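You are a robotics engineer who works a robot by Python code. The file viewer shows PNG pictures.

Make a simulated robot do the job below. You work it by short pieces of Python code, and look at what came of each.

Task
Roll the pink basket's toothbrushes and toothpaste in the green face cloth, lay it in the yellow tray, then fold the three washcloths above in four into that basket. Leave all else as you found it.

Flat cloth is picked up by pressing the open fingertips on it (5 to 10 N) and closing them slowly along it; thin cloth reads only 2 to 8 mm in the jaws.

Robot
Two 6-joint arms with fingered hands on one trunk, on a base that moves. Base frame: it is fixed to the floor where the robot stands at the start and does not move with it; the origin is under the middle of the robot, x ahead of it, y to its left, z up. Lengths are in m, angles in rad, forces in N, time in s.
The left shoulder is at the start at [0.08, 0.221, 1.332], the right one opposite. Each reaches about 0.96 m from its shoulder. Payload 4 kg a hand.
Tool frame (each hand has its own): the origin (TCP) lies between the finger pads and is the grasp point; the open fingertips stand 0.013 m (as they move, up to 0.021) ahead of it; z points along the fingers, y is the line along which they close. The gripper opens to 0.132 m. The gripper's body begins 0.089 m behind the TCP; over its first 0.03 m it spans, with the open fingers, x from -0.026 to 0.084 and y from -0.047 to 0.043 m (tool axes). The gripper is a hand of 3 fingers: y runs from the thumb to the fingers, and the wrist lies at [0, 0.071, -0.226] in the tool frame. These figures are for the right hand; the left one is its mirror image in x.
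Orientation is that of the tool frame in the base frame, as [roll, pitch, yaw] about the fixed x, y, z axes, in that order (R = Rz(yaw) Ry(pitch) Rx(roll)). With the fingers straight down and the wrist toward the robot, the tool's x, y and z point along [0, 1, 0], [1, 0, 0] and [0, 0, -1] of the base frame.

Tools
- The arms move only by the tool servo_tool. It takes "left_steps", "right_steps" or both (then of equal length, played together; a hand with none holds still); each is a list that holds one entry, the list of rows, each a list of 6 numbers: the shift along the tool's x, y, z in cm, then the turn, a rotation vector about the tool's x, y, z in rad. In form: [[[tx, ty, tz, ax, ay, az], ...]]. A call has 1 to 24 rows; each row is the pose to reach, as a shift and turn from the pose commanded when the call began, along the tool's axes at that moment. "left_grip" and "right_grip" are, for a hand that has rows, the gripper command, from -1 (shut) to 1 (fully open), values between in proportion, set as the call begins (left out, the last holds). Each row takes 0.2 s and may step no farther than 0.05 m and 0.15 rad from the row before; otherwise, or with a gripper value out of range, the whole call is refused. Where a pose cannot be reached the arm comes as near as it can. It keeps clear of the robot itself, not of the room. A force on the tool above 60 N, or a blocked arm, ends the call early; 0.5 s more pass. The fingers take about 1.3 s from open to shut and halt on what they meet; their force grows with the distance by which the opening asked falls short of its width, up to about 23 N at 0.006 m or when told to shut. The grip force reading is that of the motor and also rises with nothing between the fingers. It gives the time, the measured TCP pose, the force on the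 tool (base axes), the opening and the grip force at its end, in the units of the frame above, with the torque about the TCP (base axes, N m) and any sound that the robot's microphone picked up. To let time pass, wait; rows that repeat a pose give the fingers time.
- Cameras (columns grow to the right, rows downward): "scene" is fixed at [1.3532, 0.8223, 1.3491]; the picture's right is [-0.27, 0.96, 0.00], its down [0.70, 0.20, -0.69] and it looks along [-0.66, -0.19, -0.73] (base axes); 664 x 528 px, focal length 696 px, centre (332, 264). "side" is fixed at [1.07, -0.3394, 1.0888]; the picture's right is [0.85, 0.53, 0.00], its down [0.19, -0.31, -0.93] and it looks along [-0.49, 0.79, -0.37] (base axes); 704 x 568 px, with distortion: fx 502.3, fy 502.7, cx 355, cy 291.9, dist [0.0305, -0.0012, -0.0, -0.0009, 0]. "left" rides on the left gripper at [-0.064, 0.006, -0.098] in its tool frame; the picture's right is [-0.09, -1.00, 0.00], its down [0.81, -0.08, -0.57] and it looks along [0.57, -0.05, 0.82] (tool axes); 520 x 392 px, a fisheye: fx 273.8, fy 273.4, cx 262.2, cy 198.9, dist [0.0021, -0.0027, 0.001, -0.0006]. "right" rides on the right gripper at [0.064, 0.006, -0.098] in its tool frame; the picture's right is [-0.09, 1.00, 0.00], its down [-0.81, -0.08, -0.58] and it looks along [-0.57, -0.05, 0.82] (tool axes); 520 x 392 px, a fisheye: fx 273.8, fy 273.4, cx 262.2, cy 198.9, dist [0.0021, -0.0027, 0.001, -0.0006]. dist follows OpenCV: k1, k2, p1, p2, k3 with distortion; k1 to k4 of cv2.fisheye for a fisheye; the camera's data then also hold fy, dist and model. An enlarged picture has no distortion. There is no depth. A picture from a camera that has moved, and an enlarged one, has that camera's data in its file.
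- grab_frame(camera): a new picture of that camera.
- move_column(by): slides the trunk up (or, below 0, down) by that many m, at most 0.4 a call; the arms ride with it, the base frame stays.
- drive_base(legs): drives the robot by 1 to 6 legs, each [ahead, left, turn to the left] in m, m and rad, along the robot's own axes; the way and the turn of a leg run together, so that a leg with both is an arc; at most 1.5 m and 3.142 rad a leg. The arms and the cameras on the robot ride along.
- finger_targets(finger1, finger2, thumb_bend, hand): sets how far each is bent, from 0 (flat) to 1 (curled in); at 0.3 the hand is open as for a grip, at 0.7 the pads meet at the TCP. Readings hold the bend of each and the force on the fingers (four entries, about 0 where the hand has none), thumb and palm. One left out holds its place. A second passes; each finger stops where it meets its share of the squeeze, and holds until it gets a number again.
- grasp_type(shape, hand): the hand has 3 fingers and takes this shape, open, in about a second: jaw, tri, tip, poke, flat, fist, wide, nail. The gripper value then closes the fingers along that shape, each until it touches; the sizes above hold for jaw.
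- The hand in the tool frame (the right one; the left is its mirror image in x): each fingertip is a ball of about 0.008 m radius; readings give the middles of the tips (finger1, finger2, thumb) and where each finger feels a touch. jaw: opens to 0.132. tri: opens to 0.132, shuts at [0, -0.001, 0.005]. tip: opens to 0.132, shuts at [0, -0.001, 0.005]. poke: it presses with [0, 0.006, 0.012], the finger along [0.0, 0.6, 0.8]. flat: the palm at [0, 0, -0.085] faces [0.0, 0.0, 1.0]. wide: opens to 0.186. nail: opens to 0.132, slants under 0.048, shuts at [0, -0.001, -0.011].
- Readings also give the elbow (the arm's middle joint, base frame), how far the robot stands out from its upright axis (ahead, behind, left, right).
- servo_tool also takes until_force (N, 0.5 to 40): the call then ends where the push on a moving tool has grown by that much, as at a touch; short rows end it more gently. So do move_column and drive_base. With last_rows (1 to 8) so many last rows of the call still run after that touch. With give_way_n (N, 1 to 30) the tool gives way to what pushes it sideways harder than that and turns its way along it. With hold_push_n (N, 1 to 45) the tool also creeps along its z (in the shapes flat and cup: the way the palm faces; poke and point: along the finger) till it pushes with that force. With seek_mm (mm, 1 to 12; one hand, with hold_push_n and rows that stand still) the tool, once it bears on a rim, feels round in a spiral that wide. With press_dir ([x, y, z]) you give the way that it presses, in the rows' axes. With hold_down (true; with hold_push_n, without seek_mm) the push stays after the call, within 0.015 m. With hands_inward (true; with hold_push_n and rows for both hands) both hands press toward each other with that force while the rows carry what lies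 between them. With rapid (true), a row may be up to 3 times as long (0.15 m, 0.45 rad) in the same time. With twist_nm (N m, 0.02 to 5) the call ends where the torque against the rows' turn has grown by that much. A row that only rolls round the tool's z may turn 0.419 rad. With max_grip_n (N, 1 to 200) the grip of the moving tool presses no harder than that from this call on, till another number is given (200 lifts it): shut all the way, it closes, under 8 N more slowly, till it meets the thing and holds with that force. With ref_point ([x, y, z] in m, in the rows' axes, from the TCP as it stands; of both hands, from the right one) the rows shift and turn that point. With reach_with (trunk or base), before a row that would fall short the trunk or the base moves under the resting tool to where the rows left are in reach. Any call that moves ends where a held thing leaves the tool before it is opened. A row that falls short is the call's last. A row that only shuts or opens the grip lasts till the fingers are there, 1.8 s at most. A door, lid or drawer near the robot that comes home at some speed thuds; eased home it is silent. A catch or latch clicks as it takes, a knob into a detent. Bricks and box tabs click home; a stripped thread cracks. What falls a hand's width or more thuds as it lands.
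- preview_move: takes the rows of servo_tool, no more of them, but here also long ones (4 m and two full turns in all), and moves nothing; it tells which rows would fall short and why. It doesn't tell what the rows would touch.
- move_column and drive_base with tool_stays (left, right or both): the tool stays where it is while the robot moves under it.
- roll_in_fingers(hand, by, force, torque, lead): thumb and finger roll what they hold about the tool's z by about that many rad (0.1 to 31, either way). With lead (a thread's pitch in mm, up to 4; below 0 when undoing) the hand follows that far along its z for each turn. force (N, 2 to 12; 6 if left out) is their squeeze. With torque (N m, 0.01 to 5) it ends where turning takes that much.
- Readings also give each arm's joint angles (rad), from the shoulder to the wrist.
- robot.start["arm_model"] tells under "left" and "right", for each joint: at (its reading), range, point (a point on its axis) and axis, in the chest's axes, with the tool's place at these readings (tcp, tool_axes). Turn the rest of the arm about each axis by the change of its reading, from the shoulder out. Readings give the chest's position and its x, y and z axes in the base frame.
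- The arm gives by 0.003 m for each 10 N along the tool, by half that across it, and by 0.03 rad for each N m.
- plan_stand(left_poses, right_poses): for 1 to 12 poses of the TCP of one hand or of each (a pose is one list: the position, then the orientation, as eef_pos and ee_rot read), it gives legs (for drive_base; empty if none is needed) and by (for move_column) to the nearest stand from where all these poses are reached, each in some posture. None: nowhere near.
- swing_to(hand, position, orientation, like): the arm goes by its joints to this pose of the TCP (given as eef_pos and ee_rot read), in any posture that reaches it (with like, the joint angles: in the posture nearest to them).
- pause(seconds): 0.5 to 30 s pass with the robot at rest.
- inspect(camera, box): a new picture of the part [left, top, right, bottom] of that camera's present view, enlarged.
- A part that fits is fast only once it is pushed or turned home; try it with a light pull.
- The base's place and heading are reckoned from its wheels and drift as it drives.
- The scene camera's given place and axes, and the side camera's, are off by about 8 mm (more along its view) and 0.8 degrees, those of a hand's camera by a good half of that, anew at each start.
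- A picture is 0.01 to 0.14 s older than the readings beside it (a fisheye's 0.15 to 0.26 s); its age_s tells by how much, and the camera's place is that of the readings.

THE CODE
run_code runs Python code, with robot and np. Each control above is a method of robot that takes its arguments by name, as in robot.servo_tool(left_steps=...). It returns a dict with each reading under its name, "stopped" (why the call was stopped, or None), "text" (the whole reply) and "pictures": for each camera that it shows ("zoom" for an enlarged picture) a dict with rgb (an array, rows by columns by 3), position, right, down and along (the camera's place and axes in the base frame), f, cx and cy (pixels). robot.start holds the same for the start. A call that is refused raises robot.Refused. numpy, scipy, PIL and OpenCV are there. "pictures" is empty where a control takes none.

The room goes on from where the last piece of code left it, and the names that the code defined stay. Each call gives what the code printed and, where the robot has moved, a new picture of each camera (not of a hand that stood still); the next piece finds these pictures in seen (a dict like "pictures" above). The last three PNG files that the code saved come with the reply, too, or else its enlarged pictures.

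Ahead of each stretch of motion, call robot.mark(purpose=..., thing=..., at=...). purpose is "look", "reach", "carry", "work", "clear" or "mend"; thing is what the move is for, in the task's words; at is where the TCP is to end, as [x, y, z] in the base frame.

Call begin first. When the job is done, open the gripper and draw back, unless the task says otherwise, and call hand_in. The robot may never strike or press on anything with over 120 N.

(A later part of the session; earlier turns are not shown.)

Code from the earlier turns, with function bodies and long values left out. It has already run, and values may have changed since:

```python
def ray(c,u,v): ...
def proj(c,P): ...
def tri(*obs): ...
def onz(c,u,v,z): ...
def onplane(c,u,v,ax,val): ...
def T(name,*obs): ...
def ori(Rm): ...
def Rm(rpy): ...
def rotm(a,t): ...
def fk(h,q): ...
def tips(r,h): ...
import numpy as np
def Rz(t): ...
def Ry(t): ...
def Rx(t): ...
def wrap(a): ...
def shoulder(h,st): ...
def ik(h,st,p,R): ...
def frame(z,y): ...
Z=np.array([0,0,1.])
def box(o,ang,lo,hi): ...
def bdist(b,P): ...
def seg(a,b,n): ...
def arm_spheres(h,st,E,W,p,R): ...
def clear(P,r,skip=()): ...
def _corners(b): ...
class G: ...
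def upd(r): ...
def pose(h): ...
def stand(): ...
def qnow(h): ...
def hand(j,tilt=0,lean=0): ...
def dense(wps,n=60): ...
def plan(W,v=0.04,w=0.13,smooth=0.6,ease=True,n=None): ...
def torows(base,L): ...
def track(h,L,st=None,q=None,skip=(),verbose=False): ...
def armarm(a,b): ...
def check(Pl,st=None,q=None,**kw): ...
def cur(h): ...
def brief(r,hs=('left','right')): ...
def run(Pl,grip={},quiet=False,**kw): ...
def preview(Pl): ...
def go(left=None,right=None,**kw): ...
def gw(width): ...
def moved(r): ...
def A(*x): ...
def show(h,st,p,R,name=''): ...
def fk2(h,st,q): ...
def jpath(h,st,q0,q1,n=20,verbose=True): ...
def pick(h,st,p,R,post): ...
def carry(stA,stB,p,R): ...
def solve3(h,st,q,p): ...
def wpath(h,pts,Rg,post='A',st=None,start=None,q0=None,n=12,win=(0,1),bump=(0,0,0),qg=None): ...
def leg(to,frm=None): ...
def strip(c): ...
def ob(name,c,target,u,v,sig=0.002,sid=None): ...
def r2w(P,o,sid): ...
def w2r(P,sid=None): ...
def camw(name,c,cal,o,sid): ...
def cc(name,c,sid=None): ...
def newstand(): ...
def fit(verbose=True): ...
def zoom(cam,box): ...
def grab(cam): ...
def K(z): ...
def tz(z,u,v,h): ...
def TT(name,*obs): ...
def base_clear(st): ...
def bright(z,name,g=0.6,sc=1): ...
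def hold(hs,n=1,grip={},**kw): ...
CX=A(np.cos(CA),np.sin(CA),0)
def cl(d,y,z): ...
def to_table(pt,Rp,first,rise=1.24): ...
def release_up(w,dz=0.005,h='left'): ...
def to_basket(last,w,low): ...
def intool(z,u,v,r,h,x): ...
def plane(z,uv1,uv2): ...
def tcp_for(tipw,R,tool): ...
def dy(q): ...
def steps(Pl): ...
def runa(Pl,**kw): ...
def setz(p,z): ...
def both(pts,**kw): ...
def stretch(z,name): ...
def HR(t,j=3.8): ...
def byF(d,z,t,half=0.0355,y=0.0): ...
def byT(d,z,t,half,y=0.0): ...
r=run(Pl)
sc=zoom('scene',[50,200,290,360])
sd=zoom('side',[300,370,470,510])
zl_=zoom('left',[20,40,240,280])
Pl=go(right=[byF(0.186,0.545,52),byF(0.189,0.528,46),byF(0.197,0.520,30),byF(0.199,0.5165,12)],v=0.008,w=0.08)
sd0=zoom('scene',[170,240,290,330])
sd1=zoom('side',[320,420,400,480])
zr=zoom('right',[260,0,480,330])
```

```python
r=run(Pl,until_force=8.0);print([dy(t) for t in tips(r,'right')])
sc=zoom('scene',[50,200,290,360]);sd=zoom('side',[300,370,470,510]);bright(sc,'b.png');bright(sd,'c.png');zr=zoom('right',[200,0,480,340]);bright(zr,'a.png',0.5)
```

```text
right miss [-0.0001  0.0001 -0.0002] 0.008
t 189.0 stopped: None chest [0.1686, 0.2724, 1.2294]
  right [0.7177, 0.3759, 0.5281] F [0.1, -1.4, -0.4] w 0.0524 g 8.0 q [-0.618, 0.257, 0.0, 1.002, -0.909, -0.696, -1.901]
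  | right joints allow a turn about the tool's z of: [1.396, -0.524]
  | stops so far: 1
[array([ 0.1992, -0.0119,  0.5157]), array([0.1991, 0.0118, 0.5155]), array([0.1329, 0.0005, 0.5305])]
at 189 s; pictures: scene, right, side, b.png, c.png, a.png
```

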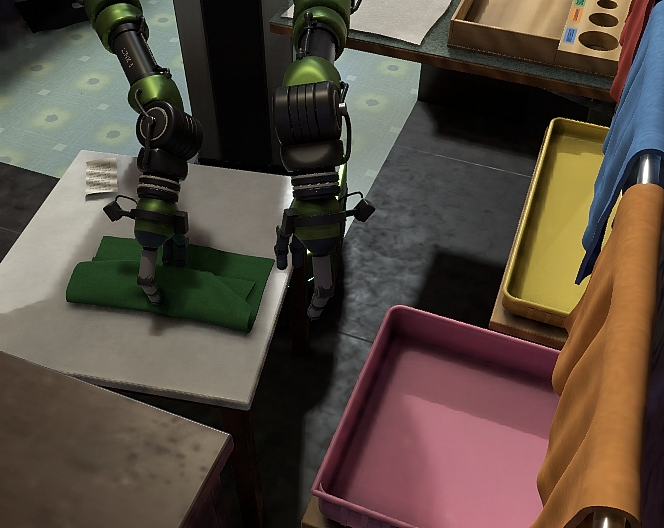

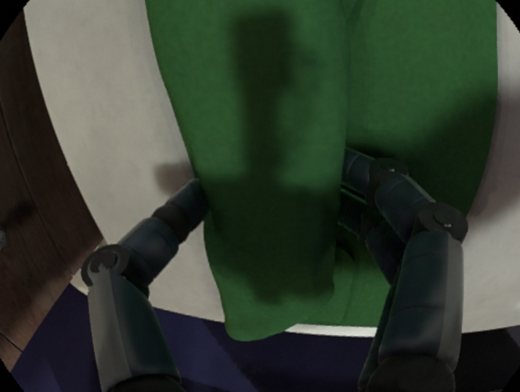

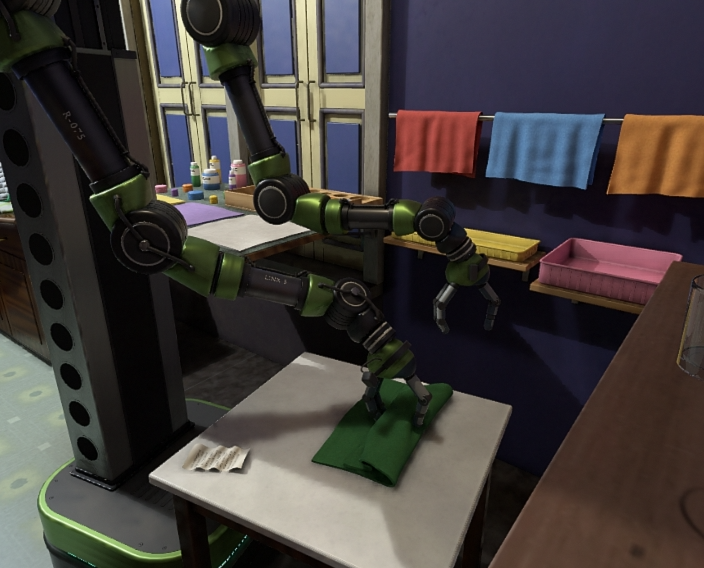

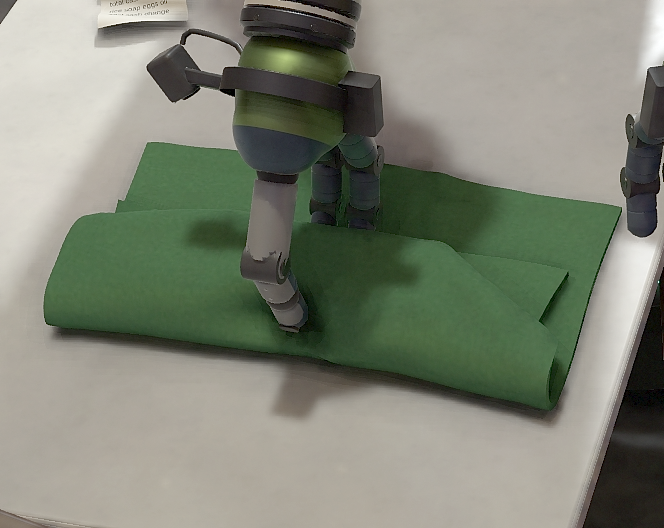

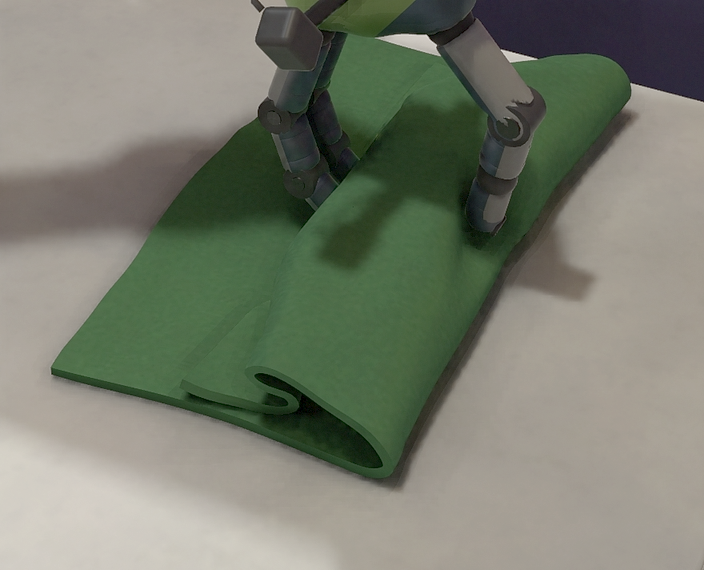

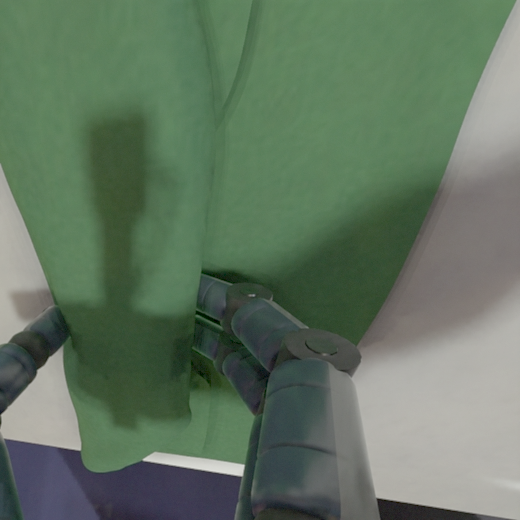

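```python
G.cmd={}
robot.mark(purpose='work',thing='roll the green face cloth',at=cl(0.25,0,0.555).tolist())
p,R=cur('right')
L=[(p,R),(p+A(0,0,0.001),R)]+plan({'right':[(p+A(0,0,0.001),R),(cl(0.166,0,0.55),HR(12)),(cl(0.160,0,0.572),HR(22))]},v=0.012)['right']
r=run({'right':L},grip={'right':gw(0.072)},max_grip_n=200,quiet=True)
sc=zoom('scene',[50,200,290,360]);bright(sc,'a.png');zr0=zoom('right',[140,0,420,340]);stretch(zr0,'b.png')
Pl=go(right=[(cl(0.14,0,0.582),HR(42)),(cl(0.129,0,0.568),HR(53))],v=0.015,w=0.09);check(Pl);show('right',stand(),cl(0.129,0,0.55),HR(53));show('right',stand(),cl(0.26,0,0.55),HR(53))
r=run(Pl,grip={'right':gw(0.003)})
sd=zoom('side',[300,350,470,510]);bright(sd,'c.png')
print([dy(tz(zr0,u,v,0.533)) for u,v in ((260,200),(300,200),(340,200),(380,200))])
```

```text
right 8 rows {'ok': np.True_, 'clear': (0.086, 'table', 7), 'margin': 0.639, 'jump': 0.17, 'q': array([-0.7264,  0.2702,  0.    ,  0.6735, -2.1331, -1.0099, -0.756 ])}
 arm-arm 0.13
 d=0.717 
    [-0.7264  0.3747  0.      0.4249 -2.2016 -1.0911 -0.6186] 0.39 0.068 table
    [-0.7264  0.3747  0.      0.4249  0.94    1.0911  2.523 ] 0.39 0.068 table
 d=0.678 
    [-1.0293  0.0498  0.      0.9076 -1.8985 -1.2266 -0.8872] 0.78 0.068 table
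    [-1.0293  0.0498  0.      0.9076  1.2431  1.2266  2.2544] 0.75 0.068 table
  right miss [-0.0007 -0.0005 -0.0009] 0.007
t 194.1 stopped: None chest [0.1682, 0.2723, 1.2294]
  right [0.7532, 0.3777, 0.5671] F [-0.1, 0.7, -0.6] w 0.0194 g 0.1 q [-0.728, 0.274, 0.0, 0.672, -2.128, -1.007, -0.756]
  | right joints allow a turn about the tool's z of: [4.712, -0.873]
  | stops so far: 1
[array([ 0.1627, -0.0369,  0.533 ]), array([ 0.1795, -0.0371,  0.533 ]), array([ 0.1948, -0.0372,  0.533 ]), array([ 0.2088, -0.0374,  0.533 ])]
at 194 s; pictures: scene, right, side, a.png, b.png, c.png
```

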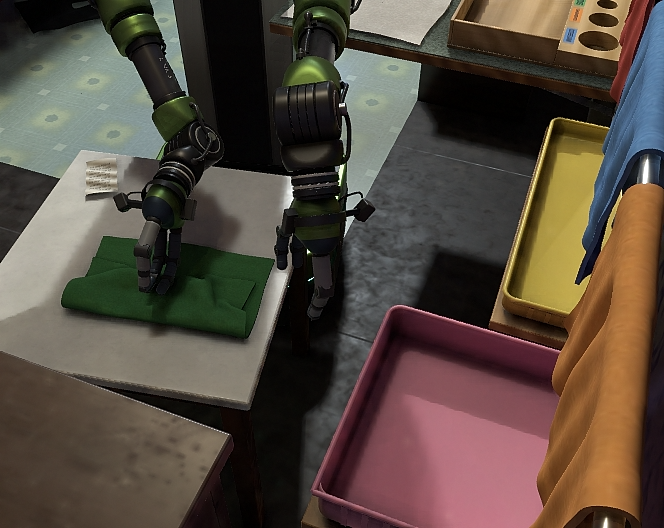

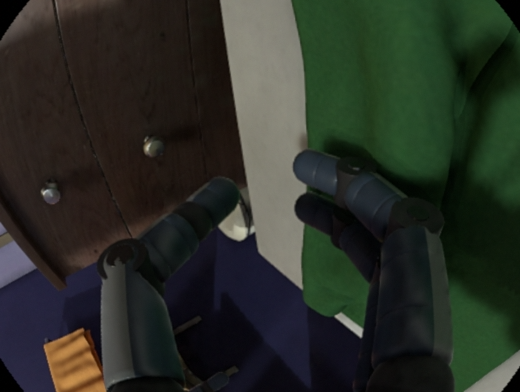

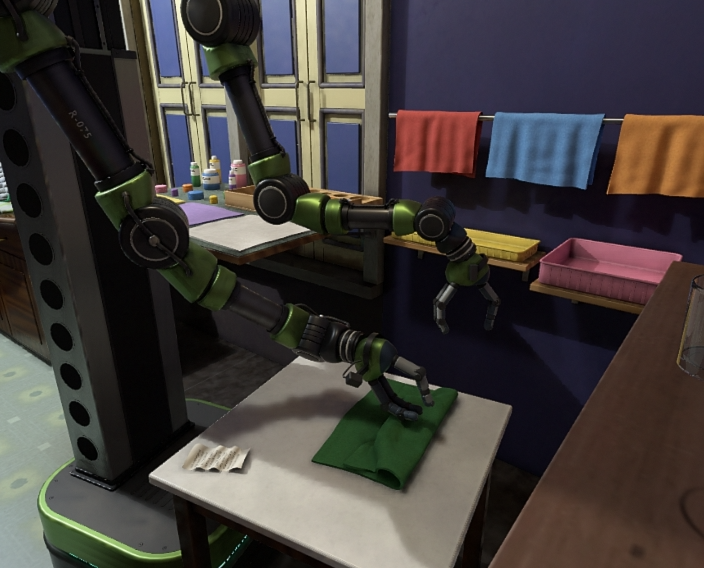

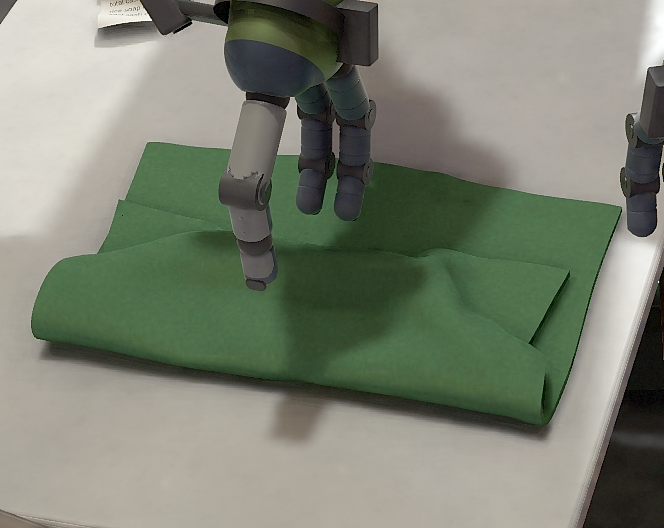

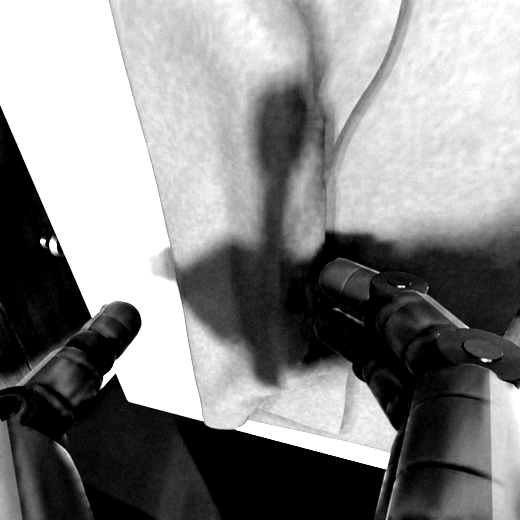

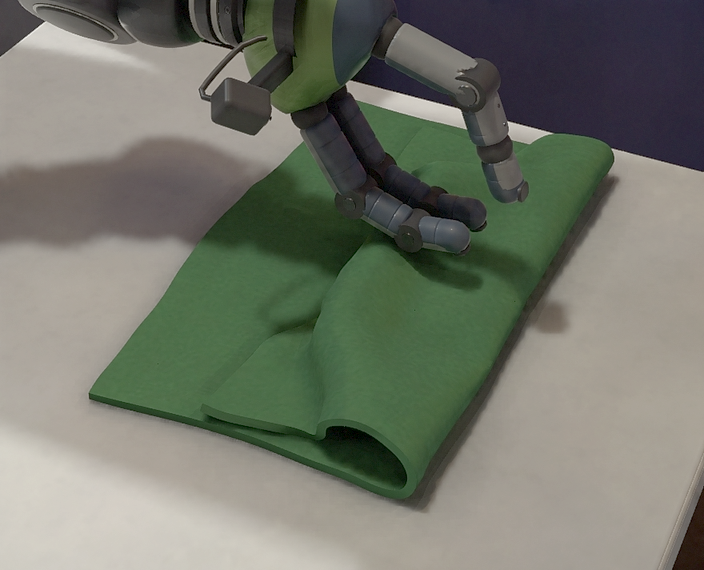

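```python
print(G.r['right_fingertips'],G.r['right_bend'])
sc=zoom('scene',[50,220,290,360]);print('rear',dy(tz(sc,300,335,0.512)),'tail',dy(tz(sc,620,152,0.504)),dy(tz(sc,148,88,0.504)))
robot.mark(purpose='mend',thing='slack loop of the green face cloth',at=cl(0.10,0,0.53).tolist())
g=byF(0.2075,0.5165,12,0.033)
Pl=go(right=[(cl(0.16,0,0.575),HR(28)),(g[0]+Z*0.03,HR(12)),(g[0]+Z*0.008,HR(12))],v=0.015,w=0.1);check(Pl)
r=run(Pl,grip={'right':gw(0.05)},max_grip_n=200,quiet=True)
r=run(go(right=[g],v=0.004,ease=False,smooth=0),until_force=2.5);print([dy(t) for t in tips(r,'right')])
G.cmd={};r=hold('right',5,grip={'right':-1},max_grip_n=8);print([dy(t) for t in tips(r,'right')])
sc=zoom('scene',[50,220,290,360]);sd=zoom('side',[300,370,470,510]);bright(sc,'b.png');bright(sd,'c.png');zr=zoom('right',[140,0,420,340]);bright(zr,'a.png',0.5)
```

```text
[[0.0122, 0.0166, 0.0045], [-0.0123, 0.018, 0.0047], [-0.0005, -0.0189, 0.004]] [0.64, 0.64, 0.64]
rear [0.1131 0.0087 0.512 ] tail [0.2968 0.1417 0.504 ] [ 0.2865 -0.1655  0.504 ]
right 11 rows {'ok': np.True_, 'clear': (0.096, 'table', 0), 'margin': 0.734, 'jump': 0.19, 'q': array([-0.628 ,  0.2127,  0.    ,  1.0822, -0.8725, -0.7272, -1.9352])}
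 arm-arm 0.127
  right miss [-0.0016 -0.0006 -0.0007] 0.008
t 198.6 stopped: None chest [0.1683, 0.2723, 1.2294]
  right [0.7053, 0.3744, 0.5271] F [-0.3, -0.5, 0.8] w 0.0501 g 0.1 q [-0.628, 0.223, 0.0, 1.047, -0.895, -0.709, -1.899]
  | right joints allow a turn about the tool's z of: [1.571, -0.524]
  | stops so far: 1
[array([ 0.2094, -0.0119,  0.5156]), array([0.2083, 0.0112, 0.5157]), array([ 0.1434, -0.0006,  0.53  ])]
  right miss [0.0002 0.0002 0.0004] 0.004
t 200.8 stopped: None chest [0.1681, 0.2722, 1.2294]
  right [0.7055, 0.3746, 0.5275] F [0.0, -0.3, 2.8] w 0.025 g 7.8 q [-0.63, 0.225, 0.0, 1.045, -0.895, -0.71, -1.897]
  | right joints allow a turn about the tool's z of: [1.571, -0.524]
  | stops so far: 1
[array([ 0.1911, -0.0115,  0.5187]), array([0.1918, 0.0115, 0.5183]), array([ 0.1482, -0.    ,  0.5295])]
at 201 s; pictures: scene, right, side, b.png, c.png, a.png
```

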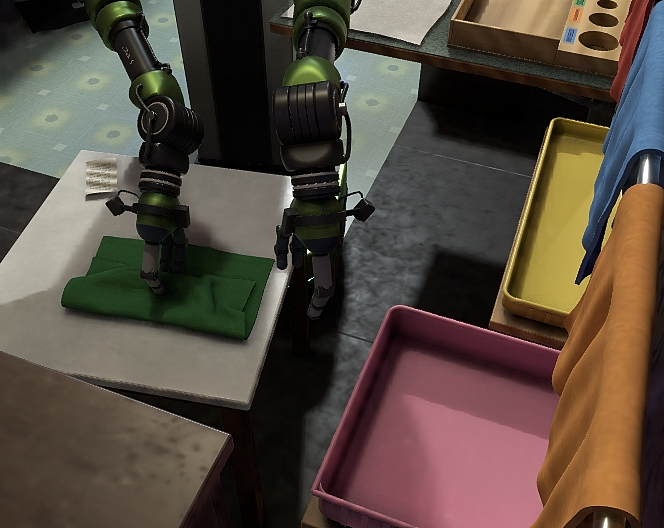

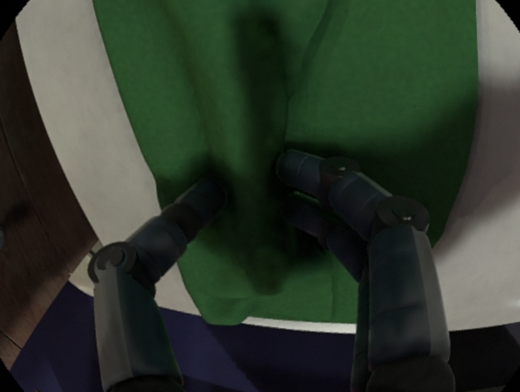

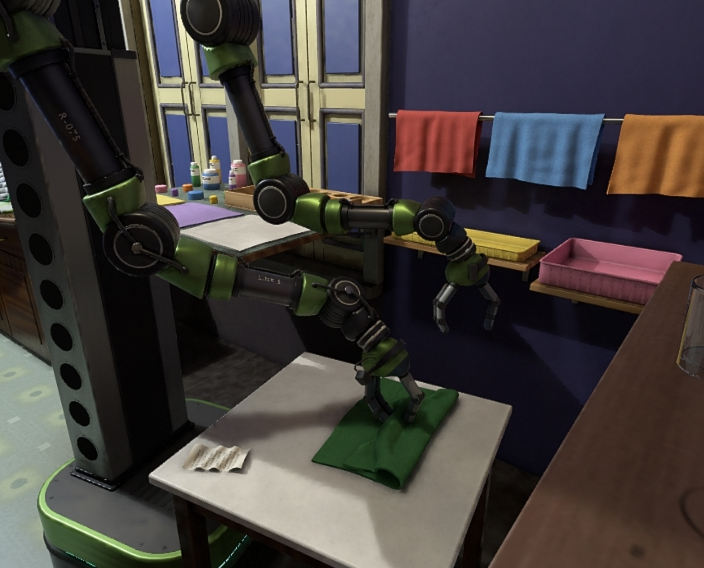

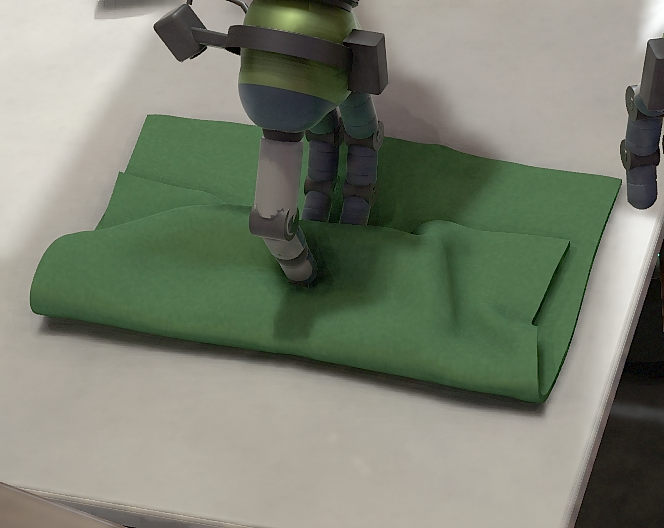

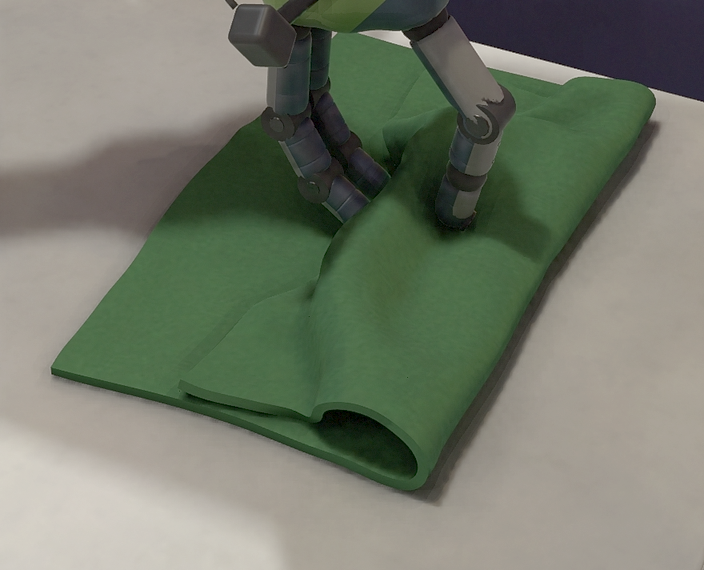

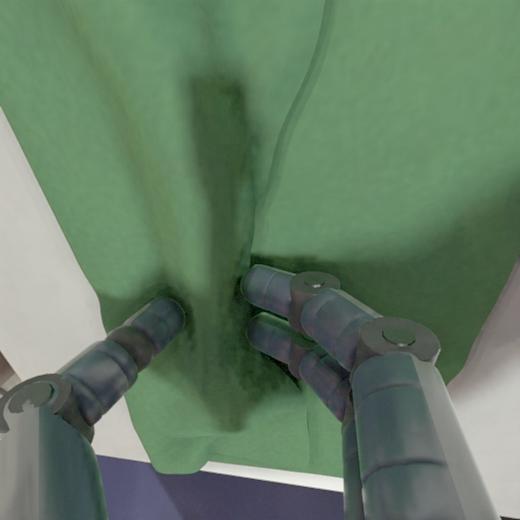

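```python
import os,glob
s=grab('scene');sd=grab('side');l=grab('left');r_=grab('right')
from PIL import Image
Image.fromarray(s['rgb']).save('a.png');Image.fromarray(sd['rgb']).save('b.png');Image.fromarray(l['rgb']).save('c.png')
print(G.r['text'])
```

```text
time_s: 200.8
left_eef_pos: [0.7443, 0.6141, 0.6306]
left_ee_rot: [3.139, -0.177, -0.908]
left_ft_force: [-0.1, -0.5, 0.3]
left_mean force: [-0.07, 0.12, -0.17]
left_ft_torque: [-0.01, -0.05, 0.02]
left_width: 0.0783
left_grip_force: 0.0
left_shape: jaw
left_bend: [0.46, 0.46, 0.47]
left_finger forces: [0.0, 0.0, 0.1, 0.0, 0.0, 0.0]
left_fingertips: [[-0.012, 0.0476, 0.0052], [0.0116, 0.0487, 0.005], [0.0006, -0.0493, 0.0043]]
left_joint angles: [0.084, 0.211, 0.0, 1.419, -0.19, -0.935, -2.578]
left_elbow: [0.3249, 0.5287, 0.8709]
right_eef_pos: [0.7055, 0.3746, 0.5275]
right_ee_rot: [-2.933, 0.004, -1.511]
right_ft_force: [0.0, -0.3, 2.8]
right_mean force: [-0.22, -0.06, 1.76]
right_ft_torque: [-0.01, 0.0, 0.02]
right_width: 0.025
right_grip_force: 7.8
right_shape: jaw
right_bend: [0.66, 0.65, 0.58]
right_finger forces: [0.1, 0.1, 0.0, 0.0, 0.0, 0.0]
right_fingertips: [[0.0113, 0.015, 0.0058], [-0.0117, 0.0159, 0.0061], [-0.0005, -0.0291, 0.0041]]
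right_joint angles: [-0.63, 0.225, 0.0, 1.045, -0.895, -0.71, -1.897]
right_elbow: [0.362, 0.1463, 0.8693]
right joints allow a turn about the tool's z of: [1.571, -0.524]
trunk travel left (down, up): [-0.482, 0.358]
robot x, y, heading: [0.1681, 0.2698, 0.14]
stands out: [0.688, 0.29, 0.357, 0.32]
chest position: [0.1681, 0.2722, 1.2294]
chest axes: [[0.9906, 0.1368, -0.0021], [-0.1368, 0.9906, -0.0007], [0.002, 0.001, 1.0]]
stops so far: 1
at 202 s; pictures: a.png, b.png, c.png
```

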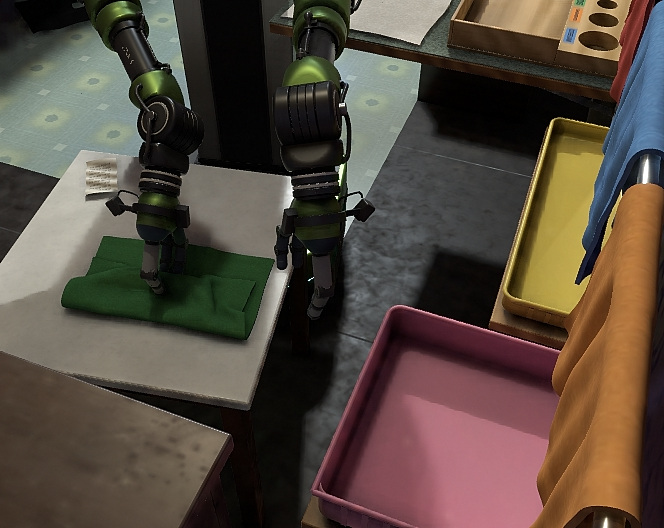

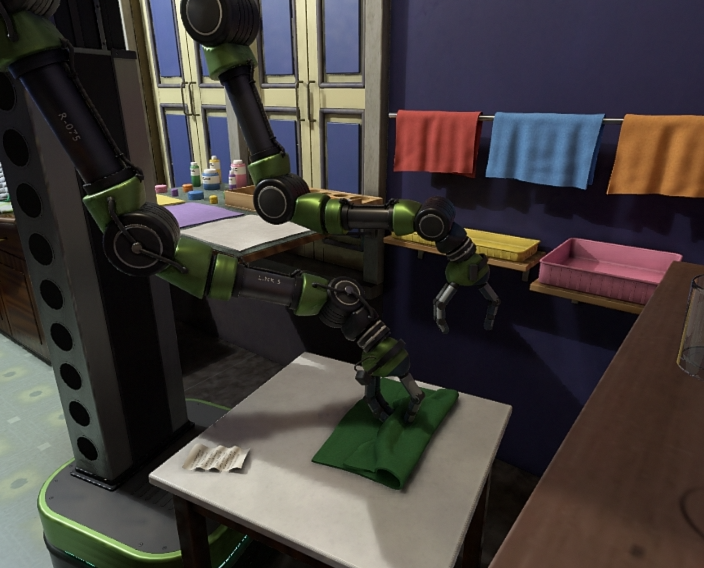

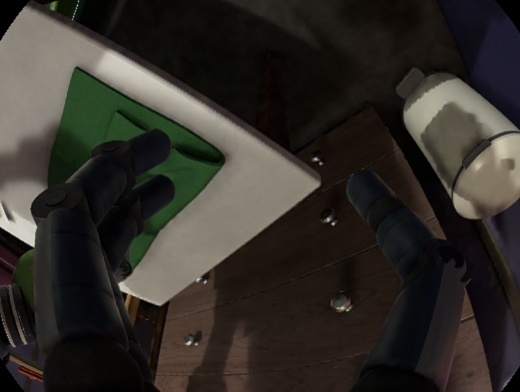

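```python
z1=zoom('side',[300,370,470,500]);bright(z1,'a.png',0.55)
z2=zoom('scene',[50,215,290,355]);bright(z2,'b.png',0.55)
z3=zoom('left',[40,55,240,255]);bright(z3,'c.png',0.55)
print(z1['rgb'].shape,z2['rgb'].shape,z3['rgb'].shape)
```

```text
(570, 704, 3) (528, 664, 3) (520, 520, 3)
at 202 s; pictures: a.png, b.png, c.png
```

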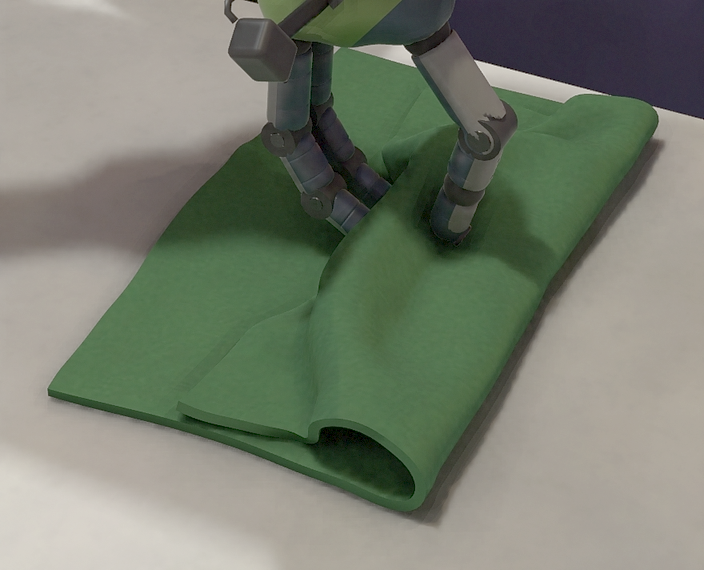

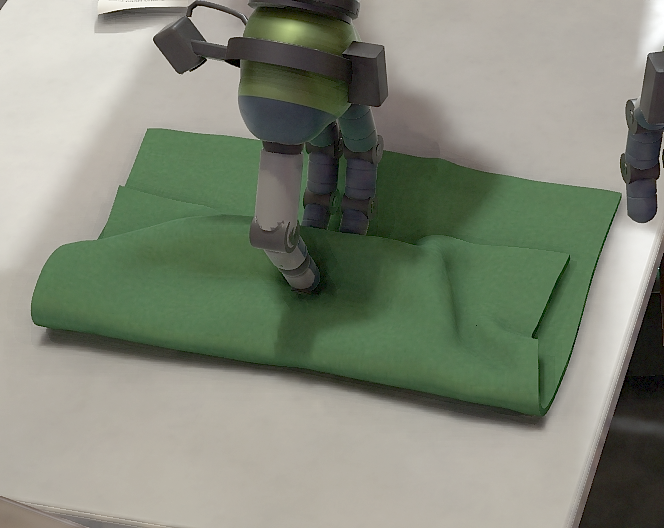

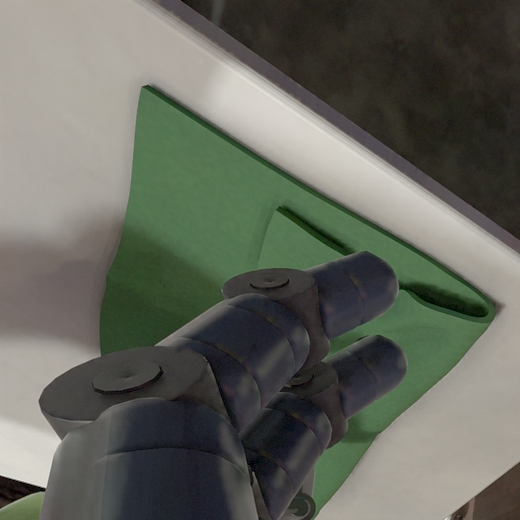

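```python
p0,R0h=cur('right');print(dy(p0))
tgt=p0+CX*0.045+Z*0.004
robot.mark(purpose='work',thing='green face cloth (draw the roll snug)',at=[float(x) for x in tgt])
Pl=go(right=[(p0+CX*0.004+Z*0.004,R0h),(tgt,R0h)],v=0.007,smooth=0.3)
check(Pl,skip=('table',))
r=run(Pl)
z1=zoom('side',[300,370,470,500]);bright(z1,'a.png',0.55)
z2=zoom('scene',[50,215,290,355]);bright(z2,'b.png',0.55)
z3=zoom('left',[40,55,240,255]);bright(z3,'c.png',0.55)
```

```text
[ 0.1778 -0.0005  0.5271]
right 9 rows {'ok': np.True_, 'clear': (0.2, 'desk', 0), 'margin': 0.856, 'jump': 0.03, 'q': array([-0.5659,  0.3351,  0.    ,  0.8909, -0.9115, -0.6371, -1.9009])}
 arm-arm 0.14
  right miss [-0.0003  0.0007  0.0015] 0.004
t 203.7 stopped: None chest [0.1681, 0.2727, 1.2292]
  right [0.7499, 0.3781, 0.5326] F [-2.0, 0.8, 4.9] w 0.0208 g 8.4 q [-0.567, 0.342, 0.0, 0.89, -0.904, -0.641, -1.909]
  | right joints allow a turn about the tool's z of: [0.873, -0.349]
  | stops so far: 1
at 204 s; pictures: scene, right, side, a.png, b.png, c.png
```

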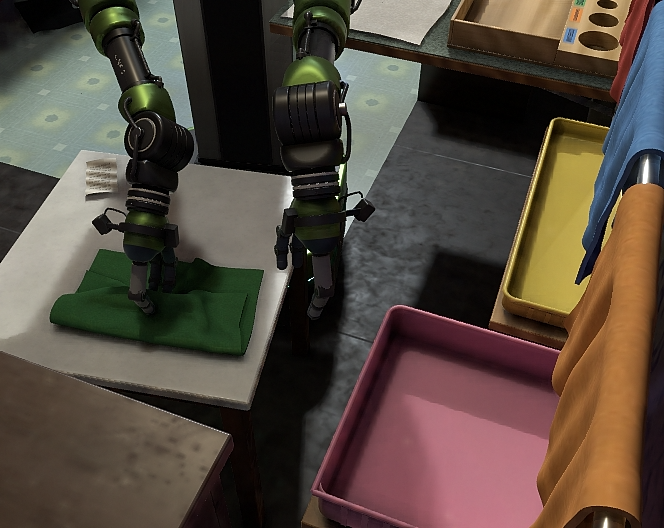

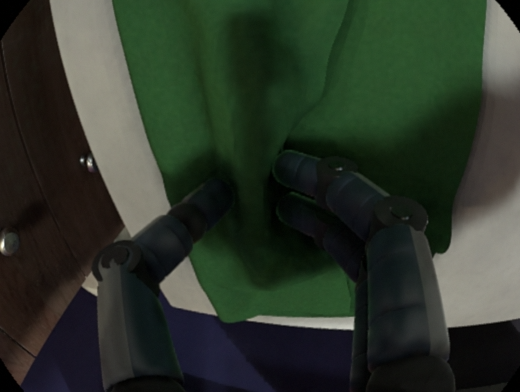

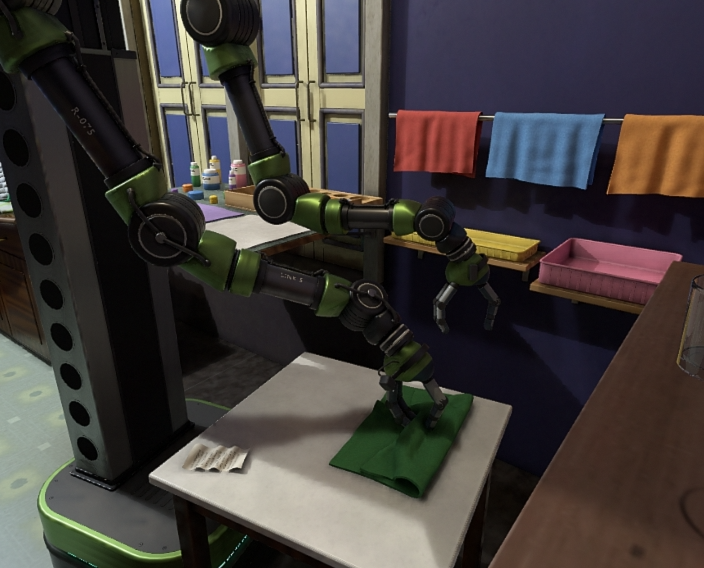

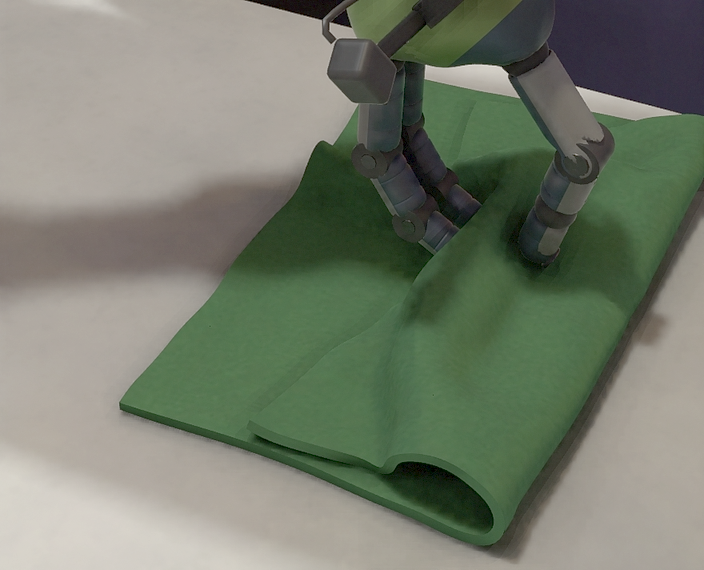

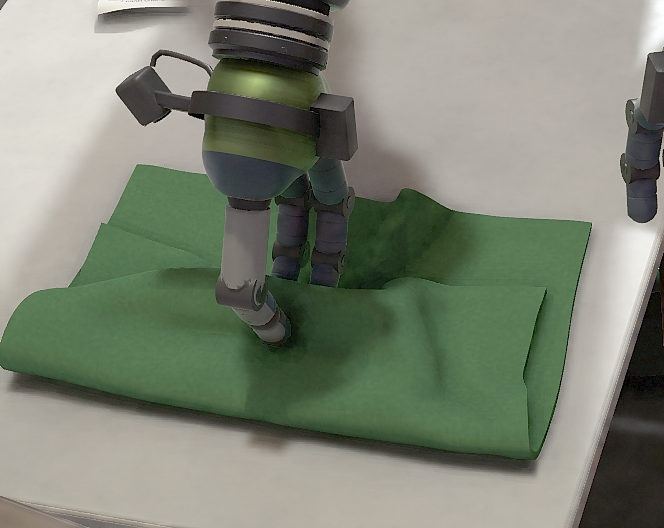

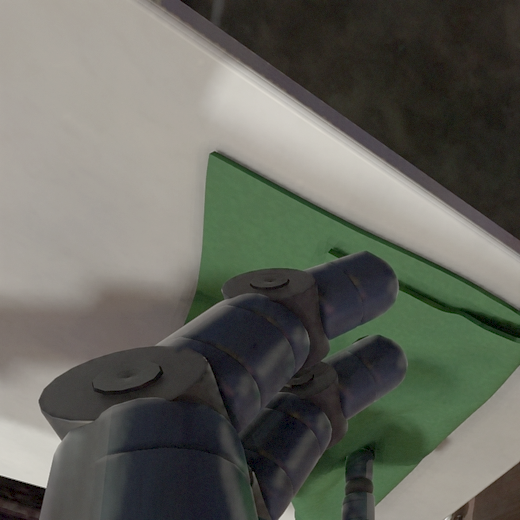

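```python
print([dy(t) for t in tips(G.r,'right')]); print(G.r['right_finger forces'],G.r['right_bend'],G.r['right_ft_torque'])
for l_ in G.r['text'].split('\n'):
    if 'touch' in l_: print(l_)
z4=zoom('right',[150,60,400,310]);stretch(z4,'a.png')
z5=zoom('side',[380,395,450,445]);bright(z5,'b.png',0.45)
z6=zoom('scene',[110,245,230,335]);bright(z6,'c.png',0.45)
for nm,z,u,v,h in [('tailR',z1,121,405,0.504),('flapR',z1,250,425,0.511),('apexR',z1,497,525,0.512),('tailL',z2,590,222,0.504),('tailR',z2,137,165,0.504),('flapL',z2,545,287,0.51),('apexL',z2,535,455,0.508)]:
    print(nm,dy(tz(z,u,v,h)))
```

```text
[array([ 0.1439, -0.011 ,  0.5249]), array([0.143 , 0.012 , 0.5252]), array([ 0.1101, -0.0004,  0.5343])]
[0.0, 0.0, 0.0, 0.1, 0.0, 0.1] [0.68, 0.67, 0.6] [0.05, 0.01, 0.0]
tailR [ 0.2328 -0.145   0.504 ]
flapR [ 0.1772 -0.1372  0.511 ]
apexR [ 0.07   -0.1415  0.512 ]
tailL [0.2476 0.1369 0.504 ]
tailR [ 0.2331 -0.1478  0.504 ]
flapL [0.1878 0.1278 0.51  ]
apexL [0.0747 0.157  0.508 ]
at 204 s; pictures: a.png, b.png, c.png
```

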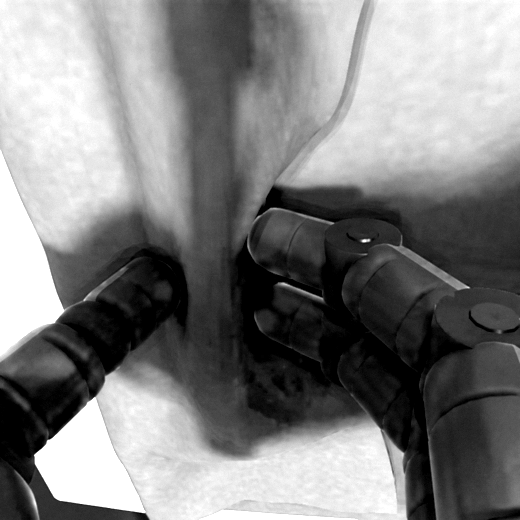

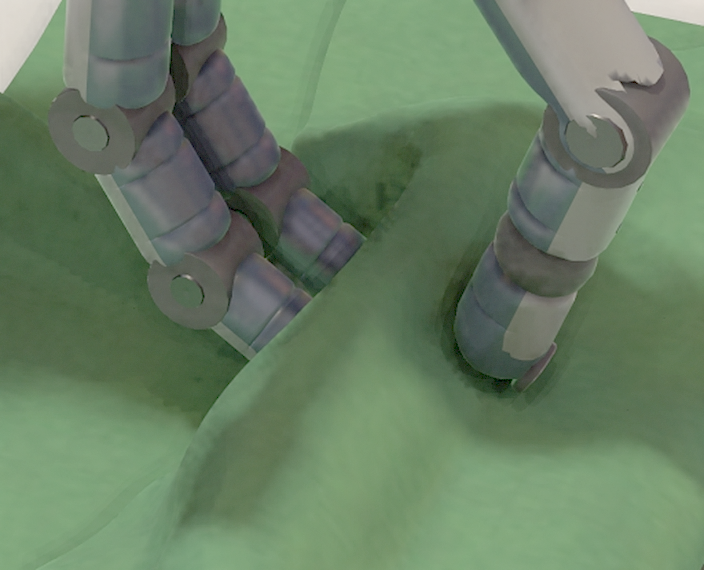

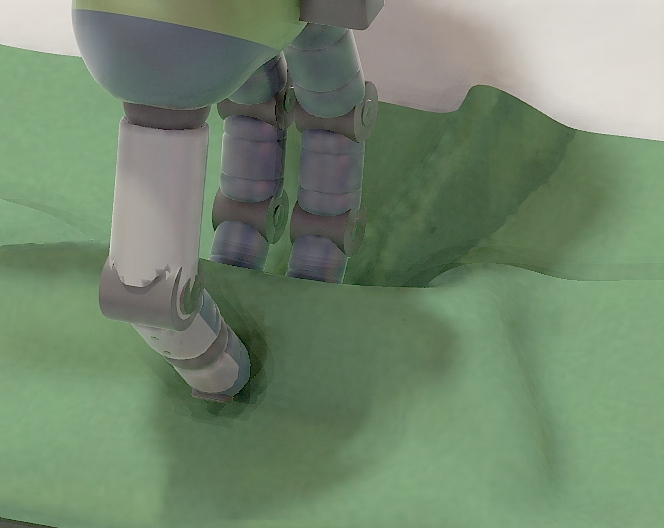

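```python
p0,R0h=pose('right');G.cmd['right']=None
p0=p0.copy()
robot.mark(purpose='work',thing='green face cloth (draw the roll snug)',at=[float(x) for x in p0+Z*0.006])
r=run({'right':[(p0+Z*0.002,R0h),(p0+Z*0.004,R0h),(p0+Z*0.005,R0h)]})
print([dy(t) for t in tips(G.r,'right')])
z1=zoom('side',[310,370,480,500]);bright(z1,'a.png',0.55)
z2=zoom('scene',[40,225,280,365]);bright(z2,'b.png',0.55)
z4=zoom('right',[150,60,400,310]);stretch(z4,'c.png')
```

```text
right miss [ 0.0003  0.0006 -0.0014] 0.002
t 204.9 stopped: None chest [0.1684, 0.2727, 1.2292]
  right [0.7502, 0.3787, 0.5362] F [-0.5, -0.5, 3.1] w 0.0167 g 7.4 q [-0.569, 0.333, 0.0, 0.916, -0.887, -0.651, -1.932]
  | right joints allow a turn about the tool's z of: [1.047, -0.349]
  | stops so far: 1
[array([ 0.1384, -0.0113,  0.5319]), array([0.1401, 0.0125, 0.5306]), array([0.1138, 0.0006, 0.5382])]
at 205 s; pictures: scene, right, side, a.png, b.png, c.png
```

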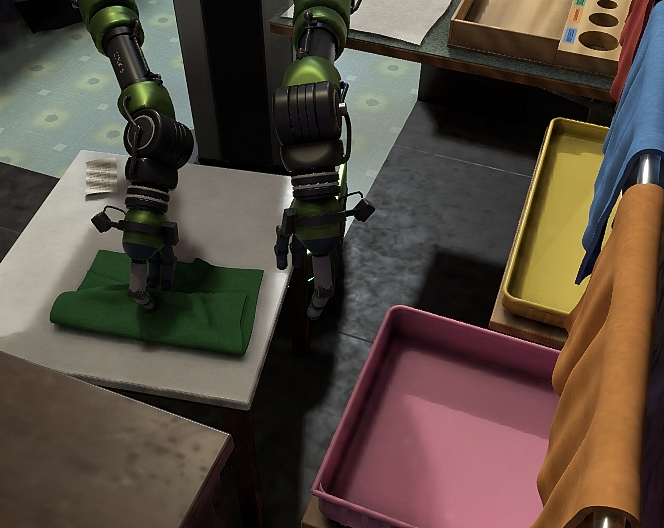

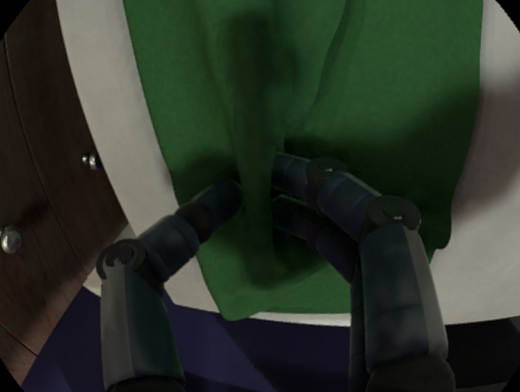

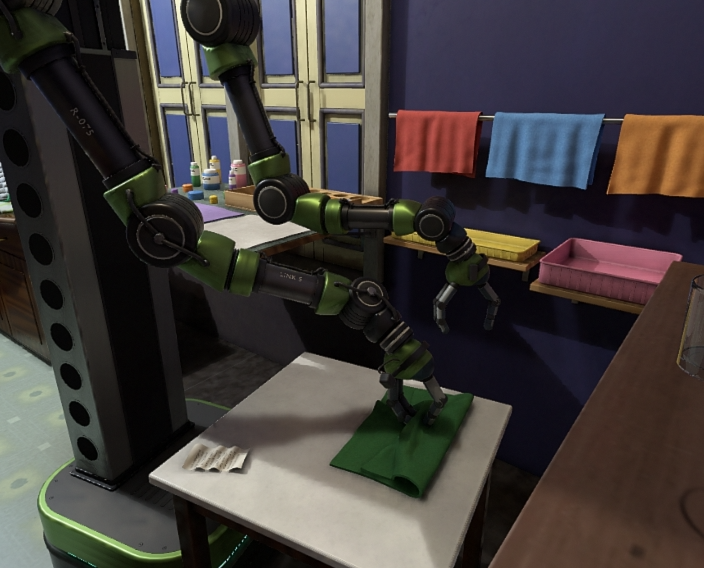

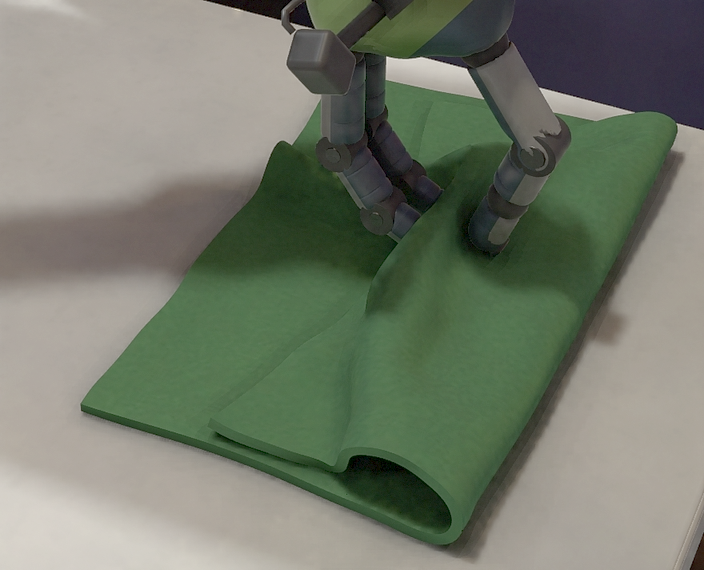

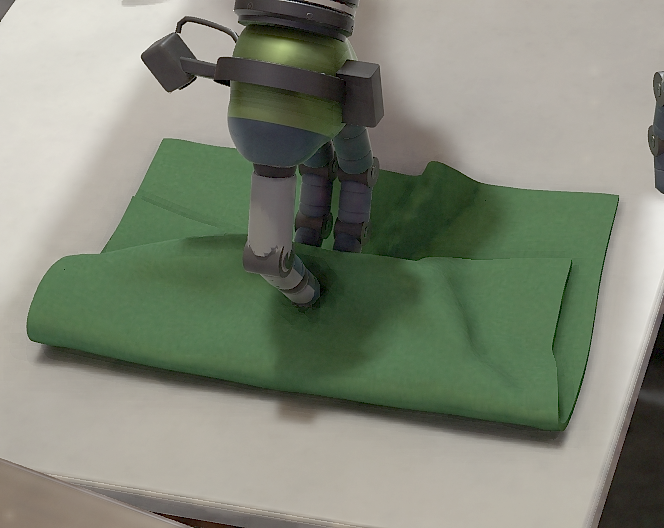

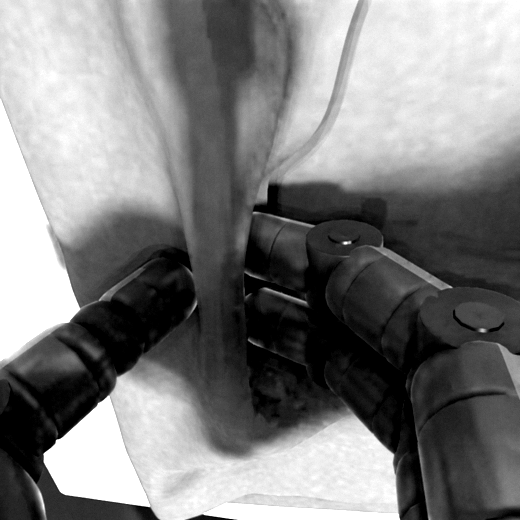

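```python
pics={k:v for k,v in list(globals().items()) if isinstance(v,dict) and 'rgb' in v}
print(len(pics),list(pics))
from PIL import ImageDraw
ks=list(pics);n=len(ks);cols=8;W=166;H=140
for part in range(0,min(n,144),48):
    sub=ks[part:part+48]
    im=Image.new('RGB',(cols*W,((len(sub)+cols-1)//cols)*H))
    for i,k in enumerate(sub):
        t=Image.fromarray(pics[k]['rgb']).resize((W,H));d=ImageDraw.Draw(t);d.text((2,2),k,fill=(255,255,0));im.paste(t,((i%cols)*W,(i//cols)*H))
    im.save('m%d.png'%(part//48))
print(glob.glob('*.png'))
```

```text
68 ['s', 'k', 'SC', 'SD', 'z1', 'z2', 'z3', 'z', 'z4', 'z5', 'z6', 'RC', 'LC', 'zb1', 'za', 'zb_', 'zc', 'zd', 'ze', 'zf', 'zs', 'zg', 'zh', 'zi', 'zj', 'zk', 'zl', 'zm', 'zn', 'L1c', 'R1c', 'zo', 'zp', 'zq', 'ya', 'yb', 'yc', 'R2c', 'ya2', 'yb2', 'yc2', 'ya3', 'yb3', 'yc3', 'ya4', 'yc4', 'yb4', 'sc', 'sd', 'lc', 'ya5', 'yb5', 'yc5', 'ya6', 'yb6', 'zs1', 'zs2', 'zs3', 'za1', 'za2', 'rc', 'zr', 'zl_', 'sd0', 'sd1', 'zr0', 'l', 'r_']
['m0.png', 'a.png', 'c.png', 'm1.png', 'b.png']
at 205 s; pictures: m0.png, m1.png
```

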